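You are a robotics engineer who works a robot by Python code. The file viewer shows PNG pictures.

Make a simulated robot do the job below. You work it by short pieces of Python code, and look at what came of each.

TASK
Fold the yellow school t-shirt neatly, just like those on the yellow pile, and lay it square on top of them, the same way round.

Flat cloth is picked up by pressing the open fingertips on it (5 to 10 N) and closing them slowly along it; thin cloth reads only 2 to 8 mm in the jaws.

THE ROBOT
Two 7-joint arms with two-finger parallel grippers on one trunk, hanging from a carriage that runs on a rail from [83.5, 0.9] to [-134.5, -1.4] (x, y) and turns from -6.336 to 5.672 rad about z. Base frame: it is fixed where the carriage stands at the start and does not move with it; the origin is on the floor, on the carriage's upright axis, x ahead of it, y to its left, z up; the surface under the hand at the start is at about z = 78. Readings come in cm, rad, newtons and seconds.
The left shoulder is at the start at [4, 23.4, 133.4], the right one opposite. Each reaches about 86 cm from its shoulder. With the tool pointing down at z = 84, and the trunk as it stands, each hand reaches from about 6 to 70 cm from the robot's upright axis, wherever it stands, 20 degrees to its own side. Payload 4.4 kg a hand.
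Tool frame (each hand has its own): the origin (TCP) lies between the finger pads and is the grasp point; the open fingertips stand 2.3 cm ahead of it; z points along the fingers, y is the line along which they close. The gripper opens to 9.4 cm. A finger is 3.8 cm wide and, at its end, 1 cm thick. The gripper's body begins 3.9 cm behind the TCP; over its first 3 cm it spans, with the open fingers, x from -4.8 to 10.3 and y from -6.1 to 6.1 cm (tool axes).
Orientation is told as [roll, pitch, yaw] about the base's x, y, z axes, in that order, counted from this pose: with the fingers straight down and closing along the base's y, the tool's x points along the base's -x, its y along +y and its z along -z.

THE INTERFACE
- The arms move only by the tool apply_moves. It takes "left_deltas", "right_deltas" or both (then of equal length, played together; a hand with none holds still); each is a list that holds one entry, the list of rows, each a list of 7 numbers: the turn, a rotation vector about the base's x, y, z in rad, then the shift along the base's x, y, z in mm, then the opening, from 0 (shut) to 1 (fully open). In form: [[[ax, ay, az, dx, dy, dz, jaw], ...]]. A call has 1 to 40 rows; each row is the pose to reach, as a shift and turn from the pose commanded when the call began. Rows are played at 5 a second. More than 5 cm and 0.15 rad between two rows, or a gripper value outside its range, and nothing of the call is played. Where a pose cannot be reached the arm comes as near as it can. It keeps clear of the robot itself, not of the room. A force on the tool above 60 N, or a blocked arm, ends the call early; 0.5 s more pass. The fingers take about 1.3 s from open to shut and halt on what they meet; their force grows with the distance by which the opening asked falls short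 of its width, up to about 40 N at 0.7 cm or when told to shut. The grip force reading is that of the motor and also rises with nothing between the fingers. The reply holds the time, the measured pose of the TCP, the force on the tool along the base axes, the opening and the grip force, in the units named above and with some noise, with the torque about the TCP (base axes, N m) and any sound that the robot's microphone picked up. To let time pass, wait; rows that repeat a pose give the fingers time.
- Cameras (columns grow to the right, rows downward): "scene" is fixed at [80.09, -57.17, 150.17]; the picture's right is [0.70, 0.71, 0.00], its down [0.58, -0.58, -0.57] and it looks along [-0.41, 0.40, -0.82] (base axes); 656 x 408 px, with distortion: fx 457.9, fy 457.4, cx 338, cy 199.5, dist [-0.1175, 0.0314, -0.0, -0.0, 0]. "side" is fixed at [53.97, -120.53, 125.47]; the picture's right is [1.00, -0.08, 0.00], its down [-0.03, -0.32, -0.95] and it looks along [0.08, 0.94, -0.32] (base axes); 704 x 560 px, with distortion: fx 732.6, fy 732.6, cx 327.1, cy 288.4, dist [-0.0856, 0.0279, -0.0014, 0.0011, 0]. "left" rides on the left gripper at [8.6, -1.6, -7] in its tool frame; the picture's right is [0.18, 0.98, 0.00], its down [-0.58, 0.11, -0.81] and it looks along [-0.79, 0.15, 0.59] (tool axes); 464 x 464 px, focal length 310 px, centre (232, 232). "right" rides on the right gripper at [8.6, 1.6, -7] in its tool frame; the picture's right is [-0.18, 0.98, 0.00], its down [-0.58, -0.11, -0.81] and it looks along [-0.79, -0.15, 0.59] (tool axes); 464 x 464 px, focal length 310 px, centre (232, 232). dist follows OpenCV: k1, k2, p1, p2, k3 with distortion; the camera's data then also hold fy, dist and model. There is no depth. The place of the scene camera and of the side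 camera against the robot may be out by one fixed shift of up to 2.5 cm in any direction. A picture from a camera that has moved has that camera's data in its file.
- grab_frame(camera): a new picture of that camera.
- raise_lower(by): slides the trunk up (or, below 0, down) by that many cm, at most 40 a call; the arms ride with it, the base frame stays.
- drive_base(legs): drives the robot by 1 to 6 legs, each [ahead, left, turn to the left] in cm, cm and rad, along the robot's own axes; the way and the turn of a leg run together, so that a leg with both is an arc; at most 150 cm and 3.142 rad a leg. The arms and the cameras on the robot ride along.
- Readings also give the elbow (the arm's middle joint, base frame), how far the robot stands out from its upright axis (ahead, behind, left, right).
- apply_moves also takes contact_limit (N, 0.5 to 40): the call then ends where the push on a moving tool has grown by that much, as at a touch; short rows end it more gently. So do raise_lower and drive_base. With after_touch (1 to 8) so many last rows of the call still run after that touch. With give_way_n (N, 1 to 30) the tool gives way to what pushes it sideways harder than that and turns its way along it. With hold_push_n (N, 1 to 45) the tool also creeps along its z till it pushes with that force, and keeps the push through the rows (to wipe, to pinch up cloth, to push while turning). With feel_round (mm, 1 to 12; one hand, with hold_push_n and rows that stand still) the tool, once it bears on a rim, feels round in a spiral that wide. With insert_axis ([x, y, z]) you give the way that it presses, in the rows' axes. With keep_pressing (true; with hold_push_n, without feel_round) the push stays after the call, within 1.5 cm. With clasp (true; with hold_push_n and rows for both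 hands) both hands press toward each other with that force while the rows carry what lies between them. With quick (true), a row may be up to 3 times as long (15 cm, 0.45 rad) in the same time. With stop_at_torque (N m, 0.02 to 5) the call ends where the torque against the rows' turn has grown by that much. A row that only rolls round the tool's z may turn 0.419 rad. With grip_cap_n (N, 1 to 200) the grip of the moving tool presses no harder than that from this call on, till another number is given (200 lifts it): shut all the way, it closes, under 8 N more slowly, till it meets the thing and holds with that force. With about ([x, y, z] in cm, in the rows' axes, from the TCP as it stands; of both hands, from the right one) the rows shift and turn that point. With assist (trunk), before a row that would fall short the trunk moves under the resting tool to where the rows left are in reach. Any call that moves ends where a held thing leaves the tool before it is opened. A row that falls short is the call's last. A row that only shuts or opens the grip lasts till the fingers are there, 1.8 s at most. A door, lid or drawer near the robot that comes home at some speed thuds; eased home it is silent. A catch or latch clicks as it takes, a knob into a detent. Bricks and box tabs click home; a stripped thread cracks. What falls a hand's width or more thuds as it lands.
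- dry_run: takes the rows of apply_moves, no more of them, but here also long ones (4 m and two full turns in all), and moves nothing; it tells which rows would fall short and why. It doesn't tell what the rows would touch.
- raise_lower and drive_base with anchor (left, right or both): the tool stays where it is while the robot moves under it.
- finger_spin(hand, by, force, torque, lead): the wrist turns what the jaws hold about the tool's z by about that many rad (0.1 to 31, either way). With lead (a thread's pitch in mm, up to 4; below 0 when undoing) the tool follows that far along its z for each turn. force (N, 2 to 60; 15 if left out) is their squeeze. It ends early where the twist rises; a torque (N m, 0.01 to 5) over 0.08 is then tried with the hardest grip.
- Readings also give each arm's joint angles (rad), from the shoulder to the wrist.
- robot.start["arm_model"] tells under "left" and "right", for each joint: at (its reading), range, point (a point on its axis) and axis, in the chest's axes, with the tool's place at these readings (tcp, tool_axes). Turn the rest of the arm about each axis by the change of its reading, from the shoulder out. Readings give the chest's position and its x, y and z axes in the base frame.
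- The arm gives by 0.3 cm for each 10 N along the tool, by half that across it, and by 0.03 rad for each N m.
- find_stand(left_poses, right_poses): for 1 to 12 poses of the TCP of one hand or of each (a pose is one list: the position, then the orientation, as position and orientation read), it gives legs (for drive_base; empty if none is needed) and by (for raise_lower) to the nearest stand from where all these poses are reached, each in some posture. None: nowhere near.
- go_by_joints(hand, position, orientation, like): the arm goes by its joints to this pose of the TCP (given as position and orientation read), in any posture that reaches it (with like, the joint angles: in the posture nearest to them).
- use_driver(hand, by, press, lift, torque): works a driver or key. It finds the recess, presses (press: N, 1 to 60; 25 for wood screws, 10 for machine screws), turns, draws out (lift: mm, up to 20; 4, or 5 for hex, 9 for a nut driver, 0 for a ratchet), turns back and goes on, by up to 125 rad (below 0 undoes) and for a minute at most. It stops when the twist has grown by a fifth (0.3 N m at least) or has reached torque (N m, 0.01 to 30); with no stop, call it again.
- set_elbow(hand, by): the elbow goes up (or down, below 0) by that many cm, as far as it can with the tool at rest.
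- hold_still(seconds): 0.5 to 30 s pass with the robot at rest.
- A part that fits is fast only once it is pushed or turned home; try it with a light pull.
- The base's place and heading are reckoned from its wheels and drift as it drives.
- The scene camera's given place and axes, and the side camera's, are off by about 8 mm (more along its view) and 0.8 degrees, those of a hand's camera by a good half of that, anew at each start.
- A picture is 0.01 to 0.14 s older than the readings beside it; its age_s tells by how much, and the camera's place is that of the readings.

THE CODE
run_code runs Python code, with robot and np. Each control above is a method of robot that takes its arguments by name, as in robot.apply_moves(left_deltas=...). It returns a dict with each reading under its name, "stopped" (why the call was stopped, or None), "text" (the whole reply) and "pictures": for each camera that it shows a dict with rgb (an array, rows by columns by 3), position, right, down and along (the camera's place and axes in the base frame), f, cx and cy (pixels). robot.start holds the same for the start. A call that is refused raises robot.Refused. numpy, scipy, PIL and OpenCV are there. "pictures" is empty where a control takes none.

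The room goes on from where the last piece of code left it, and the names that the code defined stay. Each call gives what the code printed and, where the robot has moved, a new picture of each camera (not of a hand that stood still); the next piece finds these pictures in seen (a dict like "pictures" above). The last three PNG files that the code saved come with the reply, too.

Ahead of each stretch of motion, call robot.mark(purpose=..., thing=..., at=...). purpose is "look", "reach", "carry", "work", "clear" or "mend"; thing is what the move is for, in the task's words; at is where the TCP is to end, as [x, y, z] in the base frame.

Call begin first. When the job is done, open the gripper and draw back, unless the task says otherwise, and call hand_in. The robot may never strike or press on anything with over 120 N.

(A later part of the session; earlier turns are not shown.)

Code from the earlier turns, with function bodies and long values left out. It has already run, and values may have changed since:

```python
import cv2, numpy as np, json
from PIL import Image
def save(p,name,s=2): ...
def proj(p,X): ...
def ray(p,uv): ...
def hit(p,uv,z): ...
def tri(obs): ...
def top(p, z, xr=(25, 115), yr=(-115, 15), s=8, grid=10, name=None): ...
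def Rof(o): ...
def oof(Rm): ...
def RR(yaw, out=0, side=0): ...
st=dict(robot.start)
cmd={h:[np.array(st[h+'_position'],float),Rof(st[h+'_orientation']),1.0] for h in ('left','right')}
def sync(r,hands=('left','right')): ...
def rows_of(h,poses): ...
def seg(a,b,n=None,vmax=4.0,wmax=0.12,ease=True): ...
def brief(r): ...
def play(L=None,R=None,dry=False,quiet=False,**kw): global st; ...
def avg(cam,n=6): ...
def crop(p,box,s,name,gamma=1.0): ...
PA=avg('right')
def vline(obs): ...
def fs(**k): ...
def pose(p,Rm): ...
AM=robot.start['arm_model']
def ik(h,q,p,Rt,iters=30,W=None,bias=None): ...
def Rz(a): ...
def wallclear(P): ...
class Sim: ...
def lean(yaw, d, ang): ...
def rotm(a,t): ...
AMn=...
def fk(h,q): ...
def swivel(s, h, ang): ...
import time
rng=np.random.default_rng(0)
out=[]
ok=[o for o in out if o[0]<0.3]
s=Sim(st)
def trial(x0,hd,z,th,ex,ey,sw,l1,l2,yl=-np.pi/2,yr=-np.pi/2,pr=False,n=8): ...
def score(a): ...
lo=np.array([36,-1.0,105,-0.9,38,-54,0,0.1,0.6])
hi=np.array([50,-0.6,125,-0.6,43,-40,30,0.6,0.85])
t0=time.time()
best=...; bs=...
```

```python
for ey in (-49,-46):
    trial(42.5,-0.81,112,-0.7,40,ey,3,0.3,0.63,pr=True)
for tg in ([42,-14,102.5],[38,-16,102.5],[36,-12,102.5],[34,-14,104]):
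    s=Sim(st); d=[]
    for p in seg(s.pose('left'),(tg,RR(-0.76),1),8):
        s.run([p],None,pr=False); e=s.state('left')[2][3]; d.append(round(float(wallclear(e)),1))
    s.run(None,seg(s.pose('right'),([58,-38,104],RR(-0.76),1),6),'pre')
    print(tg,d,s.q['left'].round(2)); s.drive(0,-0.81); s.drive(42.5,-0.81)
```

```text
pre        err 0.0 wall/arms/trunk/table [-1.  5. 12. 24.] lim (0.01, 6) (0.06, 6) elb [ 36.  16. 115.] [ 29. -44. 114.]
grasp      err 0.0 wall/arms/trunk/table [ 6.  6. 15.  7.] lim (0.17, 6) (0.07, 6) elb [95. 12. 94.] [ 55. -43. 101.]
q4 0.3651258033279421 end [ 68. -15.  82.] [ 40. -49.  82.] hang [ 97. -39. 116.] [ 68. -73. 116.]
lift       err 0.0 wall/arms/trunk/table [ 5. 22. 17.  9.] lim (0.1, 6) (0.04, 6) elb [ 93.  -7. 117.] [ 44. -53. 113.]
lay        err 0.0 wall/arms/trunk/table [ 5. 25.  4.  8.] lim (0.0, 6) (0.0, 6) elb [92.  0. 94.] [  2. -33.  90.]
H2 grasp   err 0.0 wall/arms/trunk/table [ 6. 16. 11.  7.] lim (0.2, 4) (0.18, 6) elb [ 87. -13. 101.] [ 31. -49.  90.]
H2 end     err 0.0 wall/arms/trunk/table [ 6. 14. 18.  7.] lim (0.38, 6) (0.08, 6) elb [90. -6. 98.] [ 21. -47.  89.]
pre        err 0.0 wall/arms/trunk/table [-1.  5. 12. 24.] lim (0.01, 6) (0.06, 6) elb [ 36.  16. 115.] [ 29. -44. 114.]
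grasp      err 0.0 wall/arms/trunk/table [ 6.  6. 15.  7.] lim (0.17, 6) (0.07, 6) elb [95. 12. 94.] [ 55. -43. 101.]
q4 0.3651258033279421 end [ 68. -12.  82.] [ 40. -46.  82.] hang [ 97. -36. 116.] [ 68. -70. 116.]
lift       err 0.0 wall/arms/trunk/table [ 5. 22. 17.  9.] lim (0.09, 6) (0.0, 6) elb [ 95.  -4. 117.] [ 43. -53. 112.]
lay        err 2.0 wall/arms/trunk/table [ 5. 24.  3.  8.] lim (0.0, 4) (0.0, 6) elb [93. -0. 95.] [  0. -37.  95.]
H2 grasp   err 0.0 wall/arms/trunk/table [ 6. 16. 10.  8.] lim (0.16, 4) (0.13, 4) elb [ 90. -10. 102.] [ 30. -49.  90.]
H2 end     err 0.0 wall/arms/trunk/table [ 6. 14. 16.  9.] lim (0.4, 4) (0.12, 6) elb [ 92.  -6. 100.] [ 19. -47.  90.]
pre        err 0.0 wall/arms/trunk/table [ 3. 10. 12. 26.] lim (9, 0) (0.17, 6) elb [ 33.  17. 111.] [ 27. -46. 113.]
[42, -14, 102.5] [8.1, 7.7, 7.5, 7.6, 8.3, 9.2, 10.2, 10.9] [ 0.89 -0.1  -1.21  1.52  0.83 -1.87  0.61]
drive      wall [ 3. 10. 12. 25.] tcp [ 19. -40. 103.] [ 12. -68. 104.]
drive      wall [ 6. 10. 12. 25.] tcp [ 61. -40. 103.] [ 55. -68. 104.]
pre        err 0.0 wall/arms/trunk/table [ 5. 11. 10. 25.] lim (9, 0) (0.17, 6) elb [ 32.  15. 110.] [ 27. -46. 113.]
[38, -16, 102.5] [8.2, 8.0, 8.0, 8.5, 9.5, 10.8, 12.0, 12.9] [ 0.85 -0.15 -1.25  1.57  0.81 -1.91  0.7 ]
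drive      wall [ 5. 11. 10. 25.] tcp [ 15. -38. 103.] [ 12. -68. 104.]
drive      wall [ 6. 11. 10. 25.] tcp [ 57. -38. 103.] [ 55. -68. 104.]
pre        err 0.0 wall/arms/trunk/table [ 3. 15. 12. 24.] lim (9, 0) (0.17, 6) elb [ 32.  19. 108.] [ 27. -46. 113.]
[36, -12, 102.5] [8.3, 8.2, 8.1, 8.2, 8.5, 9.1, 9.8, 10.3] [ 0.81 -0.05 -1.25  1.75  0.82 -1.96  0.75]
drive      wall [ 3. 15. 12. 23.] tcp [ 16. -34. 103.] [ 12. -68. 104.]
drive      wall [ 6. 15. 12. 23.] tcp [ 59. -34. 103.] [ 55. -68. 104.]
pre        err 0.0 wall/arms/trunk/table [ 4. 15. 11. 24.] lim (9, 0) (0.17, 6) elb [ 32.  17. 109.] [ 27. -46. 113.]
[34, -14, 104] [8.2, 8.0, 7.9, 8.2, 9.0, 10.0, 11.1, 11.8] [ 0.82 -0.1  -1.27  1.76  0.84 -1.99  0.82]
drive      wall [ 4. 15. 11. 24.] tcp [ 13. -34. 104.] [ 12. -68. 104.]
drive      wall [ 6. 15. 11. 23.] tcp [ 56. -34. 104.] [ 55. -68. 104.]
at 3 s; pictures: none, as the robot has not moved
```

```python
robot.mark(purpose="reach",thing="yellow t-shirt",at=[81,-17.2,80])
Lp=seg(cmd['left'],([38,-15.5,102.5],RR(-0.76),0.74),12)
Rp=seg(cmd['right'],([58,-37,103],RR(-0.76),0.74),12)
play(Lp,Rp,dry=True)
r=play(Lp,Rp); print(r['stands out'],r['left_joint angles'],r['right_joint angles'])
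s=Sim(r); s.drive(0,-0.81); s.drive(42.5,-0.81)
```

```text
every row is in reach
t 4.3 stopped stopped in row 5 (left hand): the arm was blocked (forearm on something outside); the commanded pose is now the measured one
left [43.57, -2.79, 102.45] [0.0, 0.002, -0.133] F [0.0, 0.9, -0.3] w 8.4 g 0.0 elb [32.5, 26.5, 109.1]
right [51.37, -67.39, 107.18] [0.0, -0.25, -0.674] F [-1.9, -0.8, -0.5] w 8.4 g 0.1 elb [16.8, -56.3, 120.3]
[56.0, 9.0, 33.0, 73.0] [0.827, 0.157, -1.107, 1.756, 0.855, -1.934, 1.15] [0.614, 1.098, -0.365, 1.194, 0.984, -1.471, 0.492]
drive      wall [-3. 34. 15. 24.] tcp [ 28. -33. 102.] [-13. -84. 107.]
drive      wall [ 6. 34. 15. 24.] tcp [ 71. -33. 102.] [ 29. -83. 107.]
at 4 s; pictures: scene, right, left, side
```

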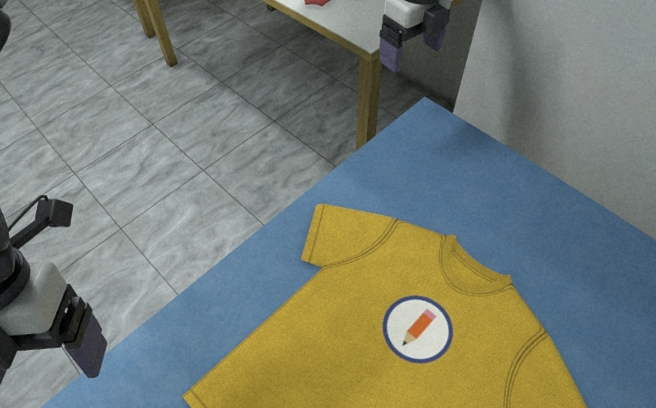

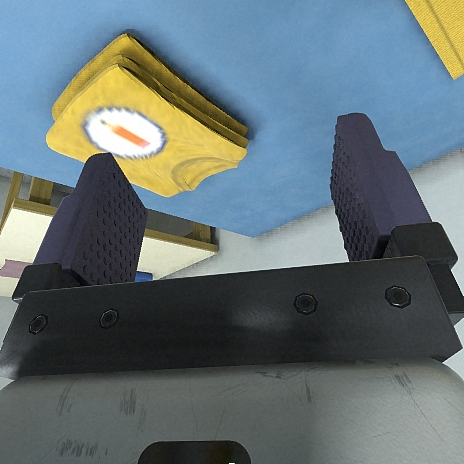

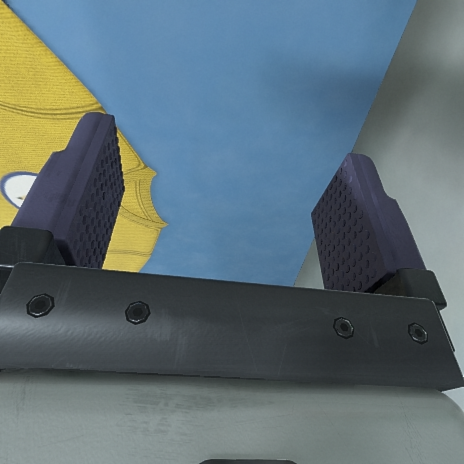

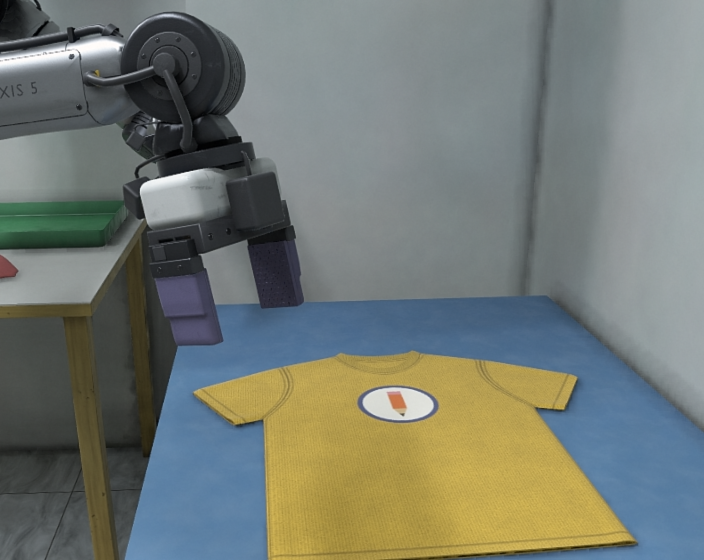

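```python
print(r['text'])
ch=np.array(r['chest position'])
for h,q0 in (('left',robot.start['left_joint angles']),('right',[0.661,1.126,-0.351,1.005,1.0,-1.381,0.283])):
    qa=np.array(r[h+'_joint angles']); tp,tR,pts,axs=fk(h,qa); q=np.array(q0,float); p0,R0_,_,_=fk(h,q)
    for p,Rm,_ in seg((p0,R0_,1),(tp,tR,1),5): q,_,_=ik(h,q,p,Rm)
    print(h,'model',q.round(3),'actual',qa,'diff',(qa-q).round(3),fk(h,q)[2][3]+ch,pts[3]+ch)
```

```text
time_s: 4.3
left_position: [43.57, -2.79, 102.45]
left_orientation: [0.0, 0.002, -0.133]
left_wrist_force: [0.0, 0.9, -0.3]
left_ft_torque: [0.06, -0.07, 0.12]
left_width: 8.4
left_grasp_force: 0.0
left_joint angles: [0.827, 0.157, -1.107, 1.756, 0.855, -1.934, 1.15]
left_elbow: [32.5, 26.5, 109.1]
right_position: [51.37, -67.39, 107.18]
right_orientation: [0.0, -0.25, -0.674]
right_wrist_force: [-1.9, -0.8, -0.5]
right_ft_torque: [0.12, -0.35, -0.06]
right_width: 8.4
right_grasp_force: 0.1
right_joint angles: [0.614, 1.098, -0.365, 1.194, 0.984, -1.471, 0.492]
right_elbow: [16.8, -56.3, 120.3]
left joints allow a turn about the tool's z of: [4.363, -1.92]
right joints allow a turn about the tool's z of: [3.665, -3.491]
the left forearm leant on something, up to 15 N
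trunk travel left (down, up): [-47.1, 29.9]
robot x, y, heading: [0.1, -0.04, 0.001]
stands out: [56.0, 9.0, 33.0, 73.0]
chest position: [-0.03, -0.08, 133.38]
chest axes: [[1.0, -0.0002, -0.0003], [0.0002, 1.0, -0.0009], [0.0003, 0.0009, 1.0]]
stops so far: 1
stopped in row 5 (left hand): the arm was blocked (forearm on something outside); the commanded pose is now the measured one
left model [ 0.758  0.119 -1.022  1.756  0.767 -1.998  1.084] actual [ 0.827  0.157 -1.107  1.756  0.855 -1.934  1.15 ] diff [ 0.069  0.038 -0.085  0.     0.088  0.064  0.066] [ 30.94377158  25.16566    107.27961818] [ 32.45722141  26.44985133 109.06934322]
right model [ 0.615  1.099 -0.367  1.194  0.985 -1.47   0.493] actual [ 0.614  1.098 -0.365  1.194  0.984 -1.471  0.492] diff [-0.001 -0.001  0.002 -0.    -0.001 -0.001 -0.001] [ 16.75142437 -56.36435993 120.33519854] [ 16.75664453 -56.3525012  120.31047603]
at 4 s; pictures: none, as the robot has not moved
```

```python
def base(legs,**kw):
    global st
    r=robot.drive_base(legs=legs,**kw); st=r; sync(r); brief(r); print(r['robot x, y, heading'],r['stands out'],r['chest position']); return r
def extra(r):
    for l in r['text'].split('\n'):
        if ':' not in l or 'stop' in l or 'sound' in l or 'leant' in l: print('  !',l)
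robot.mark(purpose="mend",thing="left arm clear of the wall",at=[35.6,-2.9,102.5])
r=base([[-8,-0.08,0]]); extra(r)
cmd['left'][2]=cmd['right'][2]=0.9
robot.mark(purpose="reach",thing="yellow t-shirt",at=[81.7,-61,80])
Rp=seg(cmd['right'],([51,-33,106],RR(-0.76),0.74),11)
s=Sim(r); s.run(None,Rp,'pre'); s.drive(s.x,-0.81); s.drive(42.5,-0.81)
r=play(None,Rp); extra(r)
s=Sim(r); s.drive(s.x,-0.81); s.drive(42.5,-0.81)
```

```text
t 5.8 stopped None
left [35.54, -2.7, 102.46] [0.002, 0.002, -0.133] F [-1.2, 1.2, -0.8] w 8.4 g 0.1 elb [24.4, 26.5, 109.1]
right [43.32, -67.35, 107.11] [0.002, -0.251, -0.674] F [0.7, 0.3, 0.8] w 8.4 g 0.0 elb [8.7, -56.4, 120.3]
[-7.92, 0.12, 0.001] [56.0, 9.0, 33.0, 73.0] [-8.11, -0.11, 133.37]
  ! the left forearm leant on something, up to 11 N
  ! stops so far: 1
pre        err 0.0 wall/arms/trunk/table [ 7. 16. 15. 27.] lim (9, 0) (0.1, 6) elb [ 25.  27. 109.] [ 21. -43. 113.]
drive      wall [ 4. 16. 15. 24.] tcp [ 20. -33. 102.] [  9. -66. 106.]
drive      wall [ 6. 16. 15. 24.] tcp [ 71. -33. 102.] [ 59. -65. 106.]
t 8.6 stopped None
left [35.46, -2.71, 102.46] [0.002, 0.002, -0.133] F [-0.5, 1.4, -0.5] w 8.4 g 0.0 elb [24.3, 26.5, 109.1]
right [50.94, -32.93, 105.99] [-0.002, -0.003, -0.761] F [0.1, 0.2, 2.2] w 6.85 g 0.1 elb [21.2, -44.6, 115.3]
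  ! stops so far: 1
drive      wall [ 4. 16. 15. 24.] tcp [ 20. -33. 102.] [  9. -66. 106.]
drive      wall [ 6. 16. 15. 24.] tcp [ 71. -33. 102.] [ 60. -65. 106.]
at 9 s; pictures: scene, right, left, side
```

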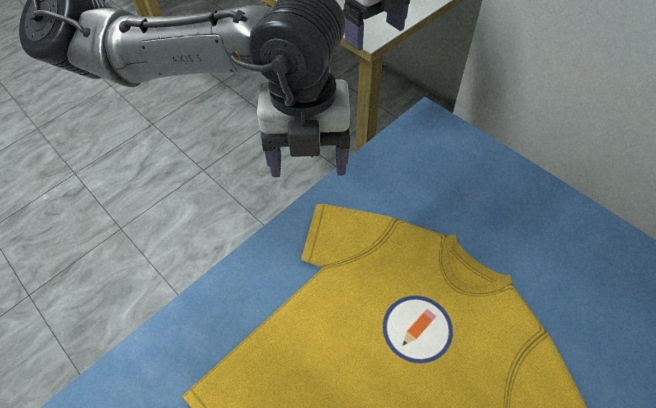

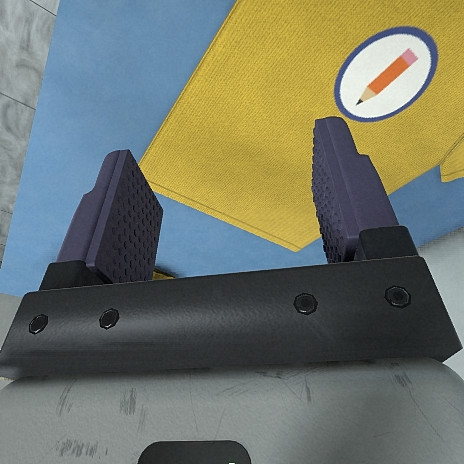

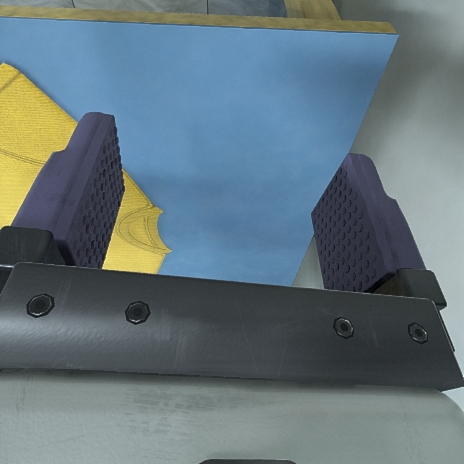

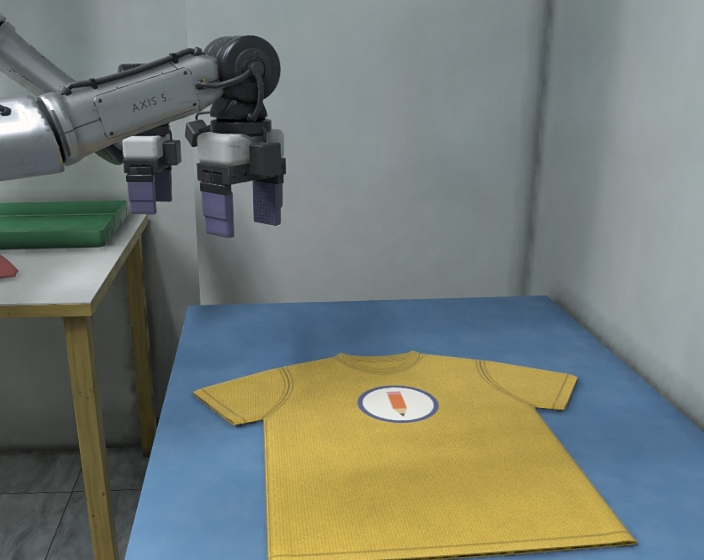

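```python
PB=avg('right',4); PLB=avg('left',4); SB=avg('side',4); CB=avg('scene',4); stB=dict(st)
print(st['right_joint angles'],s.q['right'])
x,y,hd=st['robot x, y, heading']; D=42.5-x; a=0.0107+0.81
r=base([[0,0,-0.81-hd],[D*np.cos(a),D*np.sin(a),0]]); extra(r)
```

```text
[0.876, 0.651, -0.702, 1.433, 0.96, -1.836, 1.216] [ 0.876  0.651 -0.702  1.433  0.96  -1.836  1.216]
t 13.8 stopped None
left [71.04, -32.84, 102.44] [0.002, 0.002, -0.939] F [0.1, 0.9, -2.0] w 8.4 g 0.1 elb [84.5, -4.6, 109.1]
right [59.91, -64.96, 105.99] [-0.002, -0.003, -1.567] F [1.0, -0.7, 1.4] w 6.85 g 0.0 elb [30.9, -51.5, 115.3]
[42.81, 0.44, -0.802] [64.0, 9.0, 33.0, 53.0] [42.75, 0.46, 133.36]
  ! stops so far: 1
at 14 s; pictures: scene, right, left, side
```

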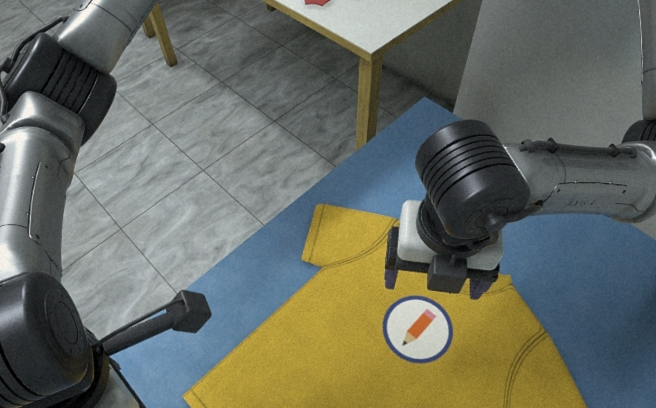

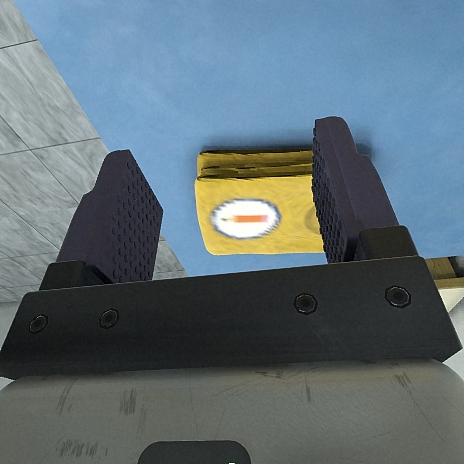

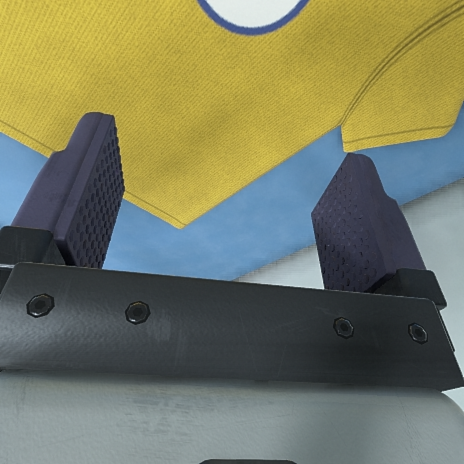

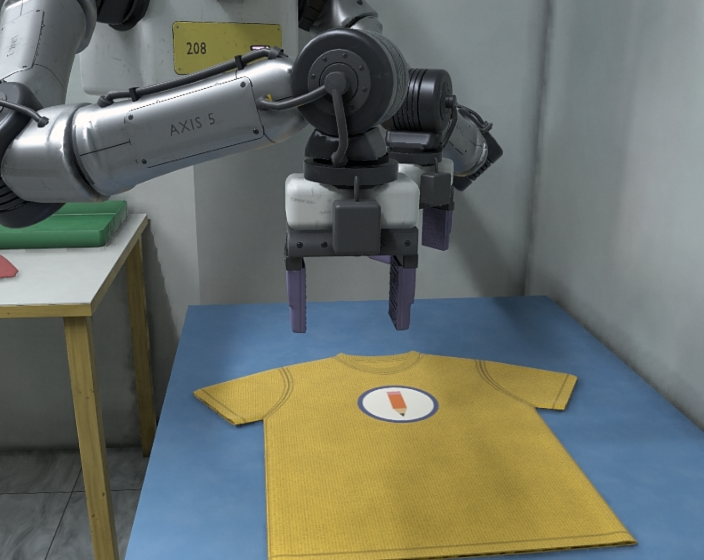

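```python
PC=avg('right',6); PLC=avg('left',4); SC=avg('side',4); stC=dict(st)
crop(PC,(180,130,390,270),6,'z1.png',0.8)
a=top(PLC,78.0,xr=(45,105),yr=(-70,-10),s=10,grid=5); b=top(PB,78.0,xr=(45,105),yr=(-70,-10),s=10,grid=5)
Image.fromarray(np.hstack([a,b])).save('z2.png')
a=top(PC,83.0,xr=(42,82),yr=(-115,-75),s=16,grid=5); b=top(PA,83.0,xr=(42,82),yr=(-115,-75),s=16,grid=5)
Image.fromarray(np.hstack([a,b])).save('z3.png')
```

```text
at 14 s; pictures: z1.png, z2.png, z3.png
```

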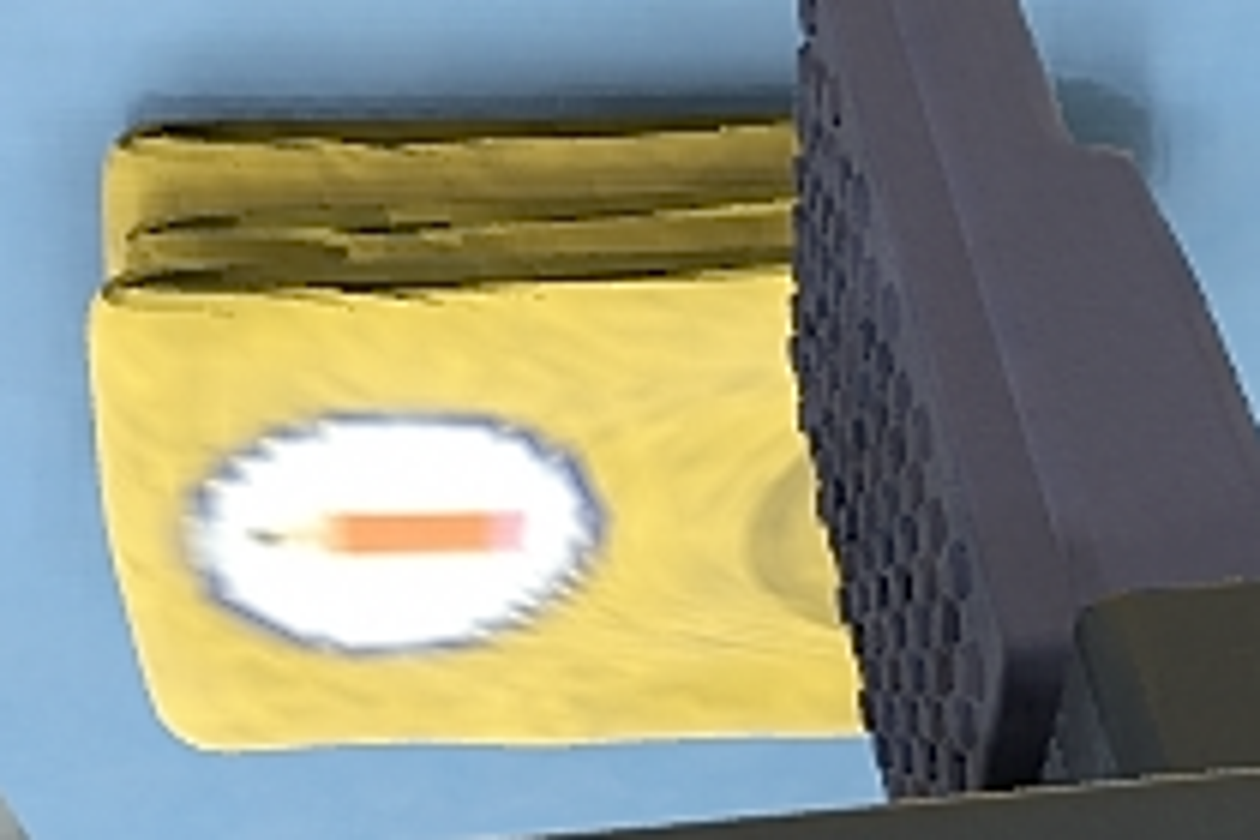

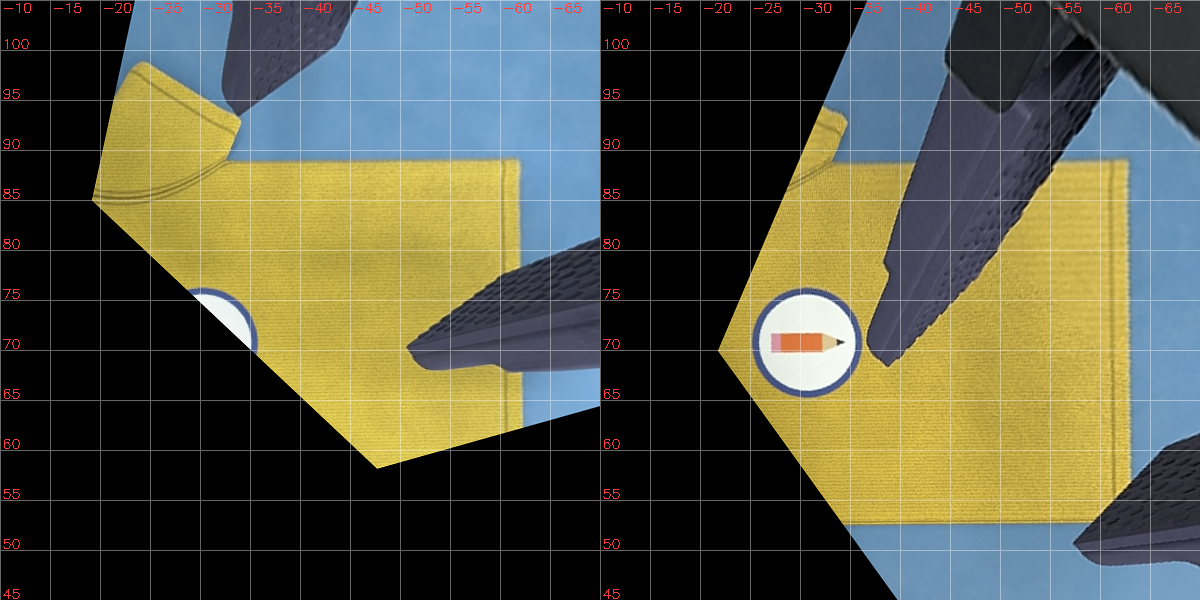

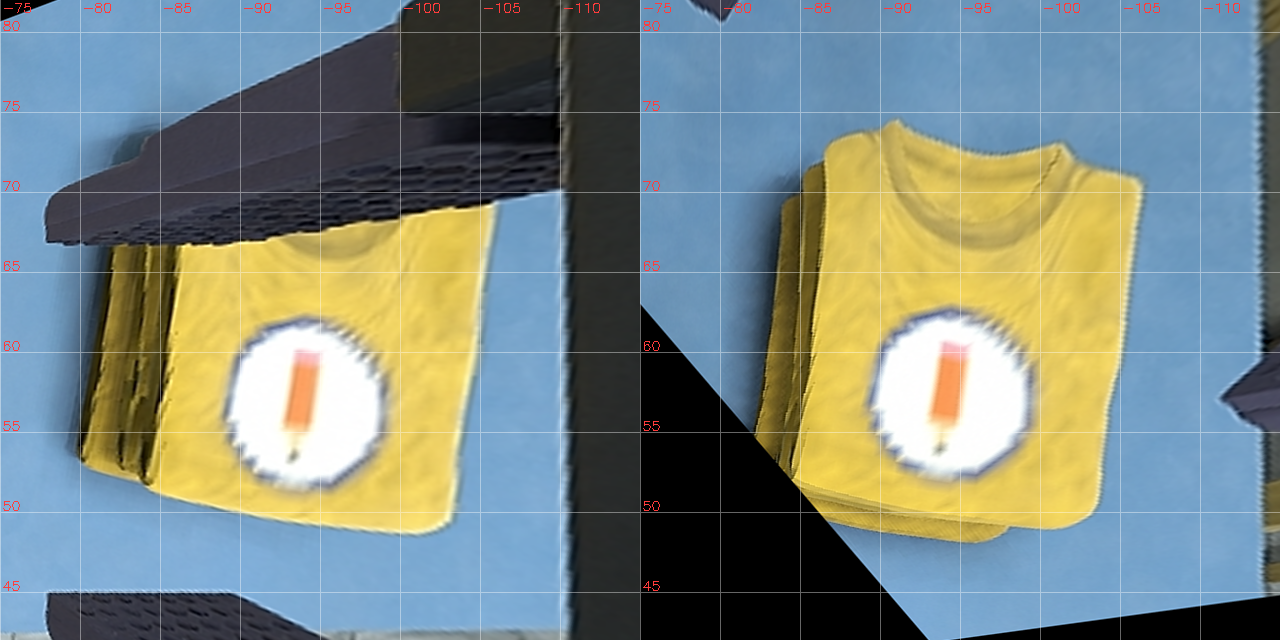

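```python
NS={'m':0.3,'g':0.35}
def nullstep(h,q):
    rg=np.array(AM[h]['range']); ex=np.maximum(rg[:,0]+NS['m']-q,0)-np.maximum(q-(rg[:,1]-NS['m']),0)
    if not ex.any(): return q
    tp,tR,pts,axs=fk(h,q); J=np.vstack([np.cross(axs,(tp-pts)/100).T,axs.T*0.3]); nv=np.linalg.svd(J)[2][-1]
    return q+nv*np.clip(nv@ex*NS['g']*3,-0.1,0.1)
def worst_wall(s,h):
    _,_,pts=s.state(h); a,e,w=pts[1],pts[3],pts[5]; d=(w-a)/np.linalg.norm(w-a)
    E=np.array([a+rotm(d,t)@(e-a) for t in np.linspace(0,6.28,24)]); return wallclear(E).min()-7
def clear(s):
    A=s.spheres('left');B=s.spheres('right');AB=np.vstack([A,B])
    w=(wallclear(AB[:,:3])-AB[:,3]).min()
    aa=(np.linalg.norm(A[:,None,:3]-B[None,:,:3],axis=2)-A[:,None,3]-B[None,:,3]).min()
    E=np.vstack([A[3:],B[3:]]); P=(E[:,:3]-s.org())@Rz(s.hd)
    d=np.stack([np.maximum(abs(P[:,0])-9,0),np.maximum(abs(P[:,1])-15,0),np.maximum(-15-P[:,2],0)],1)
    tr=(np.linalg.norm(d,axis=1)-E[:,3]).min()
    F=np.vstack([A[:11],B[:11]]); tb=(np.hypot(np.maximum(38.5-F[:,0],0),F[:,2]-78)-F[:,3]).min()
    return np.array([w,aa,tr,tb,worst_wall(s,'left')])
def run(s,L=None,R=None,tag='',pr=True):
    n=max(len(L or []),len(R or [])); cl=np.full(5,99.); err=0; lim={'left':(9,0),'right':(9,0)}
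    for i in range(n):
        for h,P in (('left',L),('right',R)):
            if not P: continue
            p,Rm,_=P[min(i,len(P)-1)]; B=Rz(s.hd)
            s.q[h],e1,e2=ik(h,nullstep(h,s.q[h]),B.T@(np.array(p)-s.org()),B.T@Rm); err=max(err,e1+30*e2)
            rg=np.array(AM[h]['range']); m=np.minimum(s.q[h]-rg[:,0],rg[:,1]-s.q[h])
            if m.min()<lim[h][0]: lim[h]=(round(float(m.min()),2),int(m.argmin())+1)
        cl=np.minimum(cl,s.clear())
    if pr: print(f'{tag:10s} err {err:.1f} wall/arms/trunk/table/worstwall',cl.round(0),'lim',lim['left'],lim['right'],'elb',s.state('left')[2][3].round(0),s.state('right')[2][3].round(0))
    return err,cl,lim
def drive(s,x,hd,tag='drive',pr=True):
    x0,h0=s.x,s.hd; cl=np.full(5,99.)
    for t in np.linspace(0,1,15):
        s.x=x0+(x-x0)*t; s.y=0.0106*s.x; s.hd=h0+(hd-h0)*t; cl=np.minimum(cl,s.clear())
    if pr: print(f'{tag:10s} wall',cl.round(0),'tcp',s.state('left')[0].round(0),s.state('right')[0].round(0))
Sim.clear=clear; Sim.run=run; Sim.drive=drive
Y=-np.pi/2; J0=0.70
gl=np.array([81.0,-17.4,80.]); gr=np.array([81.2,-60.4,80.])
Lp=seg(cmd['left'],(gl+[0,0,23.5],RR(Y),J0),9); Rp=seg(cmd['right'],(gr+[0,0,23.5],RR(Y),J0),9)
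s=Sim(st); s.run(Lp,Rp,'hover'); s.z-=21
s.run(seg(s.pose('left'),(gl,RR(Y),0),5),seg(s.pose('right'),(gr,RR(Y),0),5),'grasp')
th=-0.7; v=Rz(th)@[0,1,0]; u=Rz(th)@[1,0,0]
eR=np.array([40,-50,81.5]); eL=eR+43*v; hR=eR+37*u+[0,0,36]; hL=eL+37*u+[0,0,36]
s.run(seg(s.pose('left'),(hL,lean(Y+th,u,0.3),0),25),seg(s.pose('right'),(hR,lean(Y+th,u,0.3),0),25),'lift')
s.run(seg(s.pose('left'),(eL,lean(Y+th,u,0.65),0),25),seg(s.pose('right'),(eR,lean(Y+th,u,0.65),0),25),'lay')
play(Lp,Rp,dry=True);
```

```text
hover      err 0.0 wall/arms/trunk/table/worstwall [ 6. 16. 10. 25.  4.] lim (0.11, 6) (0.19, 6) elb [ 97.  11. 118.] [ 52. -46. 121.]
grasp      err 0.0 wall/arms/trunk/table/worstwall [ 6. 24. 12. 10.  4.] lim (0.34, 6) (0.43, 6) elb [96. 12. 96.] [ 53. -45. 100.]
lift       err 0.0 wall/arms/trunk/table/worstwall [ 5. 22. 12. 11.  4.] lim (0.24, 6) (0.19, 6) elb [ 92.  -7. 122.] [ 41. -54. 118.]
lay        err 0.0 wall/arms/trunk/table/worstwall [ 5. 24.  5. 10.  4.] lim (0.08, 4) (0.1, 4) elb [ 92.  -8. 103.] [  4. -47. 110.]
every row is in reach
at 14 s; pictures: scene, side
```

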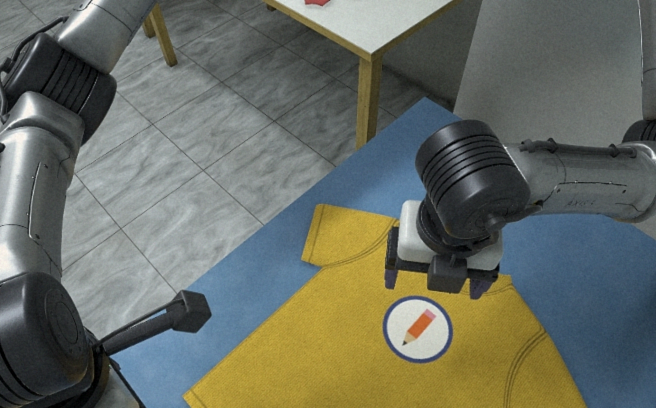

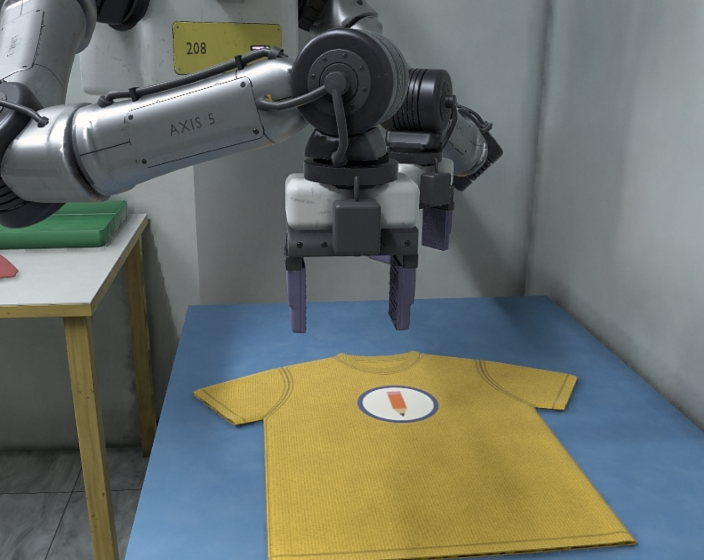

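```python
robot.mark(purpose="reach",thing="yellow t-shirt",at=[81,-17.4,80])
r=play(Lp,Rp); extra(r)
def trunk(by,**kw):
    global st
    r=robot.raise_lower(by=by,**kw); st=r; sync(r); brief(r); print(r['chest position']); extra(r); return r
if not r['stopped']:
    r=trunk(-20.5)
```

```text
t 16.2 stopped None
left [81.08, -17.37, 103.48] [-0.004, -0.002, -1.571] F [-0.1, 2.1, -1.4] w 6.73 g 0.1 elb [96.5, 11.4, 117.4]
right [81.28, -60.36, 103.51] [-0.003, -0.002, -1.567] F [1.2, -0.4, 2.8] w 6.55 g 0.0 elb [52.6, -44.7, 120.7]
  ! stops so far: 1
t 18.9 stopped None
left [81.06, -17.33, 83.06] [-0.004, -0.002, -1.571] F [-0.3, 1.8, -1.1] w 6.73 g 0.0 elb [96.6, 11.4, 97.1]
right [81.23, -60.34, 83.03] [-0.002, -0.002, -1.567] F [1.0, -0.3, 2.4] w 6.55 g 0.1 elb [52.5, -44.9, 100.2]
[42.83, 0.49, 112.77]
  ! stops so far: 1
at 19 s; pictures: scene, right, left, side
```

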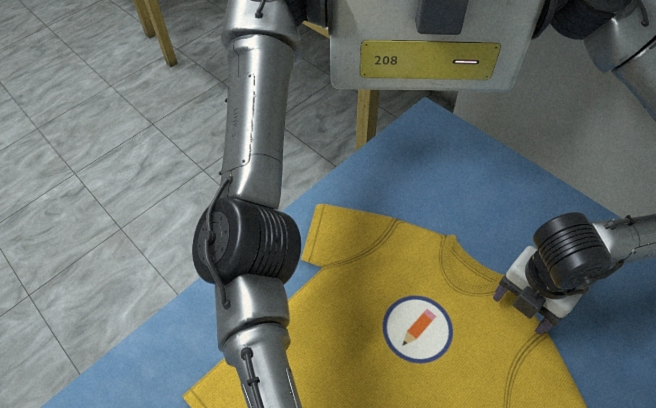

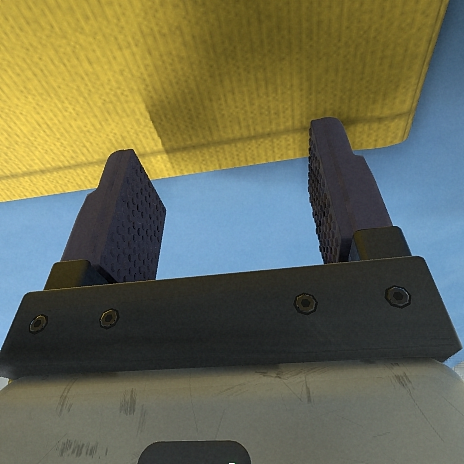

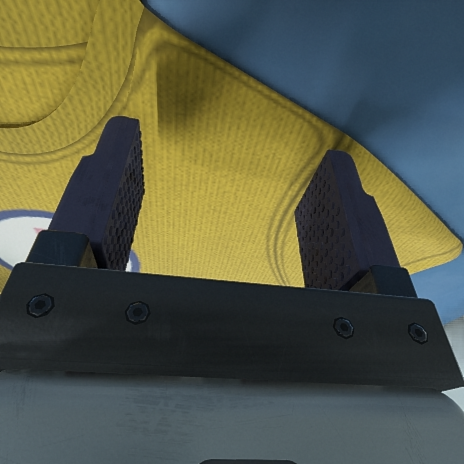

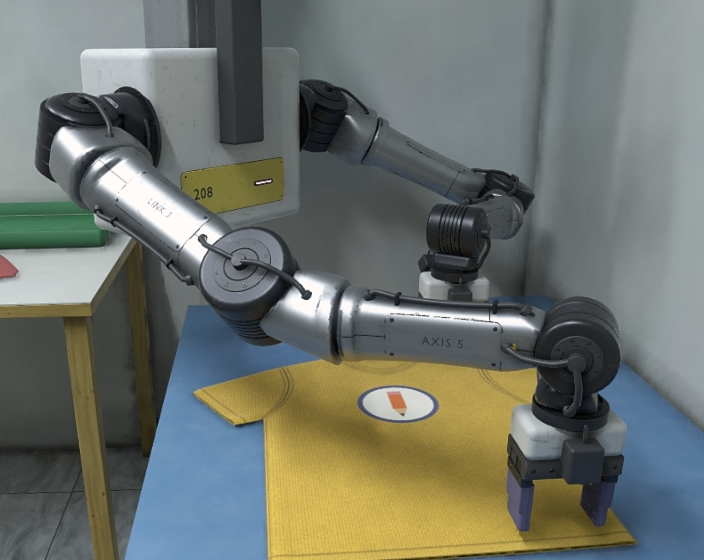

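```python
def footprint(im,h,xr,yr,s,p=None,Rm=None,w=None):
    p=cmd[h][0] if p is None else p; Rm=cmd[h][1] if Rm is None else Rm; w=st[h+'_width'] if w is None else w
    for sg in (-1,1):
        c=[p+Rm@[a,sg*(w/2+b),2.3] for a,b in ((-1.9,0),(1.9,0),(1.9,1),(-1.9,1))]
        cv2.polylines(im,[np.array([[(yr[1]-q[1])*s,(xr[1]-q[0])*s] for q in c]).round().astype(np.int32)],True,(255,0,0),1)
    return im
def handtop(h,z,half=12,s=24,grid=2,p=None,**k):
    p=seen[h] if p is None else p
    c=np.round(cmd[h][0][:2]); xr=(c[0]-half,c[0]+half); yr=(c[1]-half,c[1]+half)
    return footprint(top(p,z,xr,yr,s,grid),h,xr,yr,s,**k)
Image.fromarray(np.hstack([handtop('left',77.9),handtop('right',77.9)])).save('z1.png')
print('far hem corner',tri([(seen['right'],(407,141)),(PLC,(180,229)),(PB,(297,253))]))
```

```text
far hem corner (array([ 89.42297631, -62.4743706 ,  77.87495224]), [0.05300617829737912, 0.325347923970377, 0.3779532322218277])
at 19 s; pictures: z1.png
```

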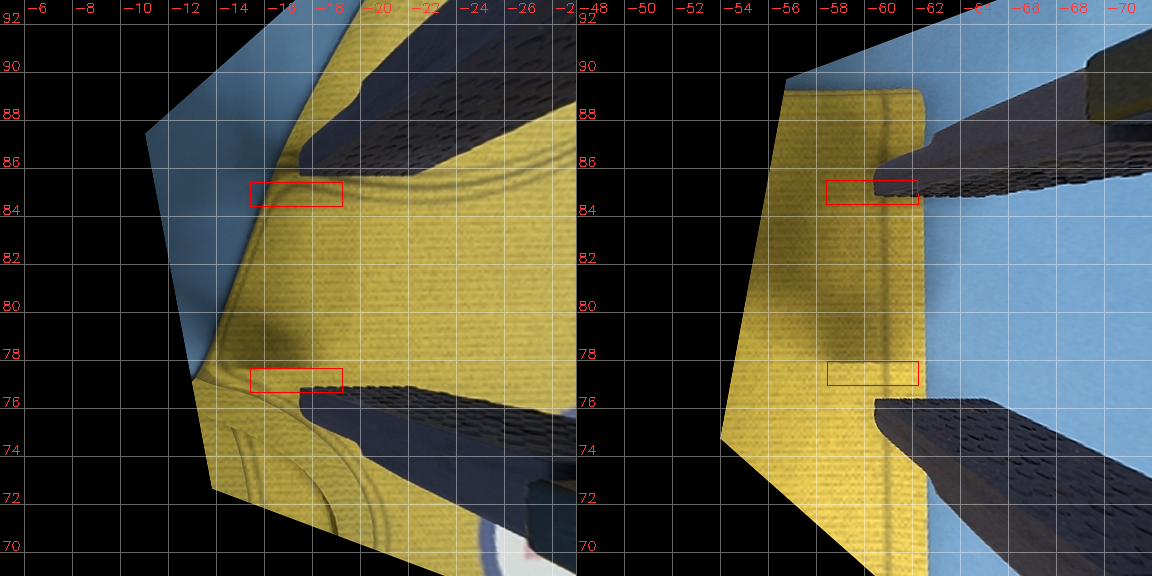

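```python
Lp=seg(cmd['left'],([80.8,-17.5,80.8],RR(Y),J0),3); Rp=seg(cmd['right'],([81.2,-60.4,80.8],RR(Y),J0),3)
r=play(Lp,Rp); extra(r)
r=play([tuple(cmd['left'])]*6,[tuple(cmd['right'])]*6,hold_push_n=7); print(r['text'])
```

```text
t 19.9 stopped None
left [80.81, -17.55, 80.76] [0.003, 0.002, -1.569] F [0.1, 1.1, -0.9] w 6.73 g 0.0 elb [96.0, 11.3, 96.0]
right [81.26, -60.37, 80.78] [-0.002, -0.002, -1.576] F [0.2, -0.6, 2.3] w 6.55 g 0.1 elb [53.0, -44.1, 99.9]
  ! stops so far: 1
t 21.3 stopped None
left [80.92, -17.55, 80.55] [0.002, -0.002, -1.571] F [1.1, 1.1, 5.1] w 6.57 g 0.1 elb [96.0, 11.5, 95.9]
right [81.38, -60.43, 80.6] [0.0, -0.002, -1.576] F [-0.4, 0.5, 6.8] w 6.55 g 0.0 elb [53.2, -44.0, 99.9]
time_s: 21.3
left_position: [80.92, -17.55, 80.55]
left_orientation: [0.002, -0.002, -1.571]
left_wrist_force: [1.1, 1.1, 5.1]
left_mean force: [0.54, 2.04, 6.12]
left_ft_torque: [-0.19, 0.17, 0.28]
left_width: 6.57
left_grasp_force: 0.1
left_joint angles: [0.949, 0.724, -1.34, 2.128, 1.079, -1.641, 0.565]
left_elbow: [96.0, 11.5, 95.9]
right_position: [81.38, -60.43, 80.6]
right_orientation: [0.0, -0.002, -1.576]
right_wrist_force: [-0.4, 0.5, 6.8]
right_mean force: [-0.3, -0.04, 5.22]
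right_ft_torque: [0.08, -0.02, 0.01]
right_width: 6.55
right_grasp_force: 0.0
right_joint angles: [1.166, 0.059, -0.852, 0.55, 0.784, -1.541, 1.117]
right_elbow: [53.2, -44.0, 99.9]
left joints allow a turn about the tool's z of: [3.665, -2.618]
right joints allow a turn about the tool's z of: [1.92, -4.189]
trunk travel left (down, up): [-26.6, 50.4]
robot x, y, heading: [42.85, 0.44, -0.802]
stands out: [76.0, 9.0, 53.0, 32.0]
chest position: [42.89, 0.46, 112.84]
chest axes: [[0.6921, -0.7218, 0.0004], [0.7218, 0.6921, 0.0001], [-0.0003, 0.0002, 1.0]]
stops so far: 1
at 21 s; pictures: scene, right, left, side
```

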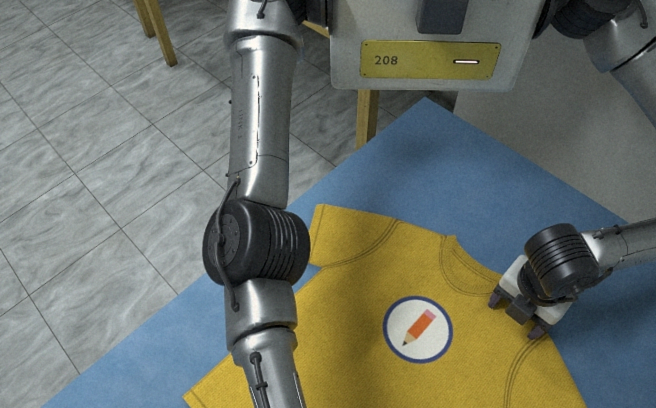

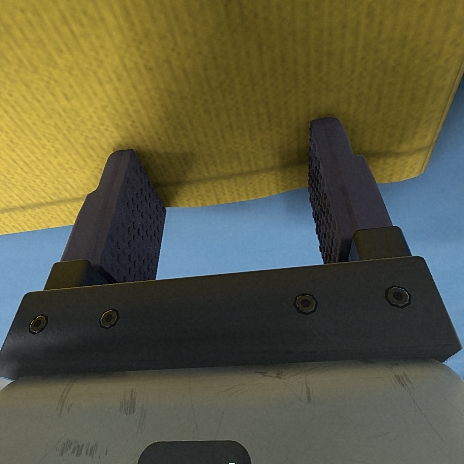

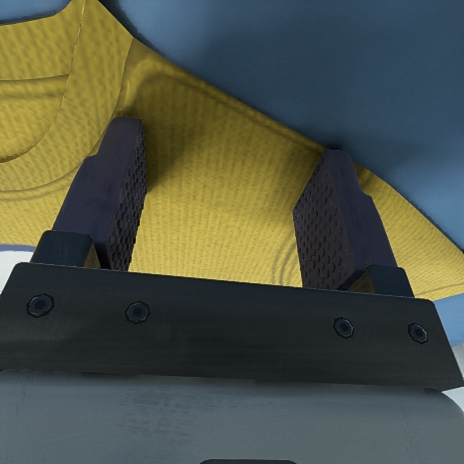

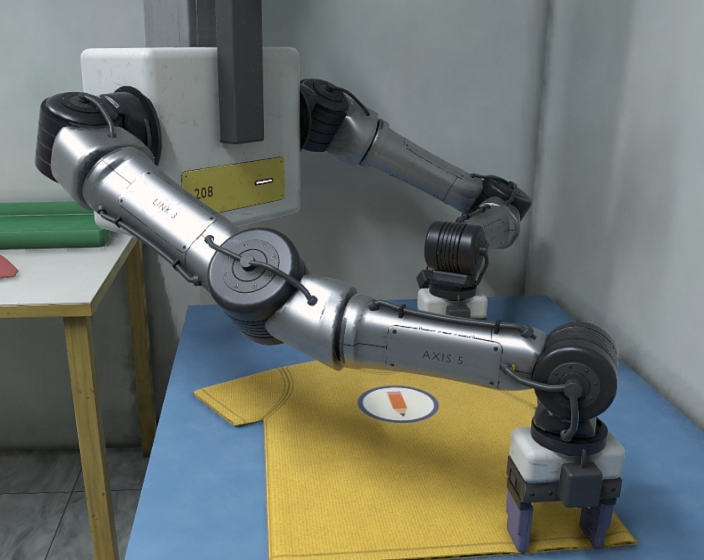

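```python
robot.mark(purpose="work",thing="yellow t-shirt",at=[80.9,-17.5,80.55])
def closing(h,j0,n=12,tail=2): return [(cmd[h][0].copy(),cmd[h][1],max(0,j0*(1-i/n))) for i in range(1,n+1+tail)]
r=play(closing('left',J0),closing('right',J0),hold_push_n=7); extra(r)
```

```text
t 33.3 stopped None
left [80.92, -17.64, 80.53] [0.0, -0.005, -1.569] F [-1.8, -0.3, 7.5] w 0.46 g 39.8 elb [96.0, 11.5, 95.9]
right [81.4, -60.44, 80.61] [0.002, -0.004, -1.571] F [0.4, -0.9, 7.1] w 0.6 g 7.3 elb [53.2, -44.0, 99.9]
  ! stops so far: 1
at 33 s; pictures: scene, right, left, side
```

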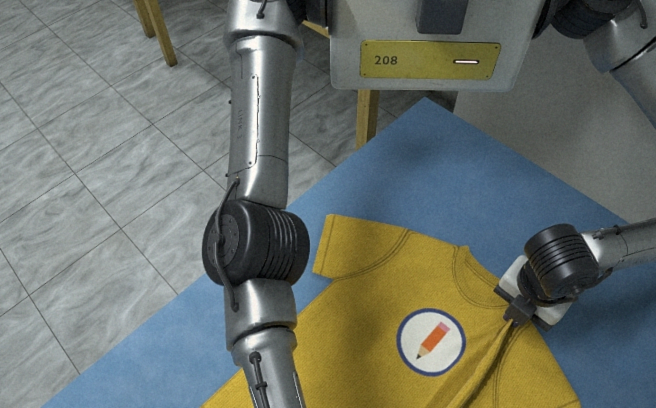

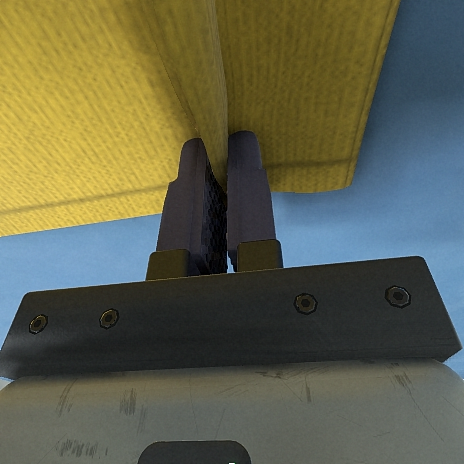

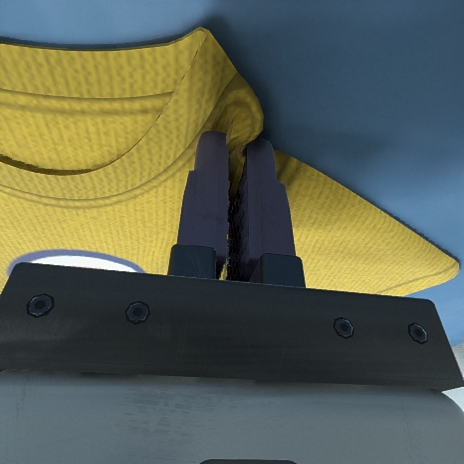

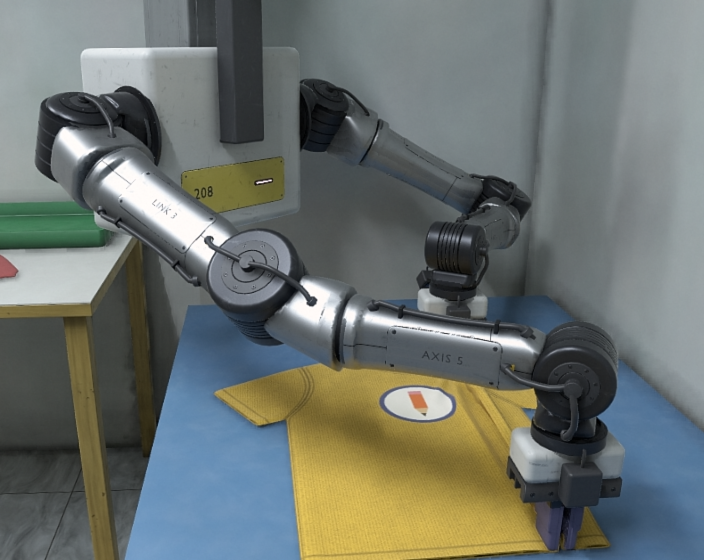

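```python
print(st['text']); print(cmd)
S1=avg('side',4); R1=avg('right',4)
crop(S1,(480,470,640,560),8,'z1.png',0.7)
crop(R1,(130,60,400,290),4,'z2.png',0.6)
```

```text
time_s: 33.3
left_position: [80.92, -17.64, 80.53]
left_orientation: [0.0, -0.005, -1.569]
left_wrist_force: [-1.8, -0.3, 7.5]
left_mean force: [-1.23, 0.45, 7.0]
left_ft_torque: [-0.04, 0.19, -0.04]
left_width: 0.46
left_grasp_force: 39.8
left_joint angles: [0.946, 0.724, -1.335, 2.126, 1.077, -1.639, 0.565]
left_elbow: [96.0, 11.5, 95.9]
right_position: [81.4, -60.44, 80.61]
right_orientation: [0.002, -0.004, -1.571]
right_wrist_force: [0.4, -0.9, 7.1]
right_mean force: [0.51, -0.15, 7.03]
right_ft_torque: [0.13, 0.0, -0.06]
right_width: 0.6
right_grasp_force: 7.3
right_joint angles: [1.162, 0.061, -0.848, 0.555, 0.78, -1.541, 1.114]
right_elbow: [53.2, -44.0, 99.9]
left joints allow a turn about the tool's z of: [3.665, -2.618]
right joints allow a turn about the tool's z of: [1.92, -4.189]
trunk travel left (down, up): [-26.6, 50.4]
robot x, y, heading: [42.85, 0.45, -0.802]
stands out: [76.0, 9.0, 53.0, 32.0]
chest position: [42.88, 0.44, 112.85]
chest axes: [[0.6921, -0.7218, 0.0005], [0.7218, 0.6921, -0.0001], [-0.0002, 0.0004, 1.0]]
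stops so far: 1
{'left': [array([ 80.92, -17.64,  80.53]), array([[-1.79630337e-03,  9.99998387e-01,  8.98159172e-06],
       [ 9.99985887e-01,  1.79632583e-03, -4.99997110e-03],
       [-4.99997917e-03,  0.00000000e+00, -9.99987500e-01]]), 0], 'right': [array([ 81.4 , -60.44,  80.61]), array([[ 2.03671574e-04,  9.99997981e-01,  1.99918394e-03],
       [ 9.99991979e-01, -1.95672823e-04, -4.00038860e-03],
       [-3.99998933e-03,  1.99998267e-03, -9.99990000e-01]]), 0]}
at 33 s; pictures: z1.png, z2.png
```

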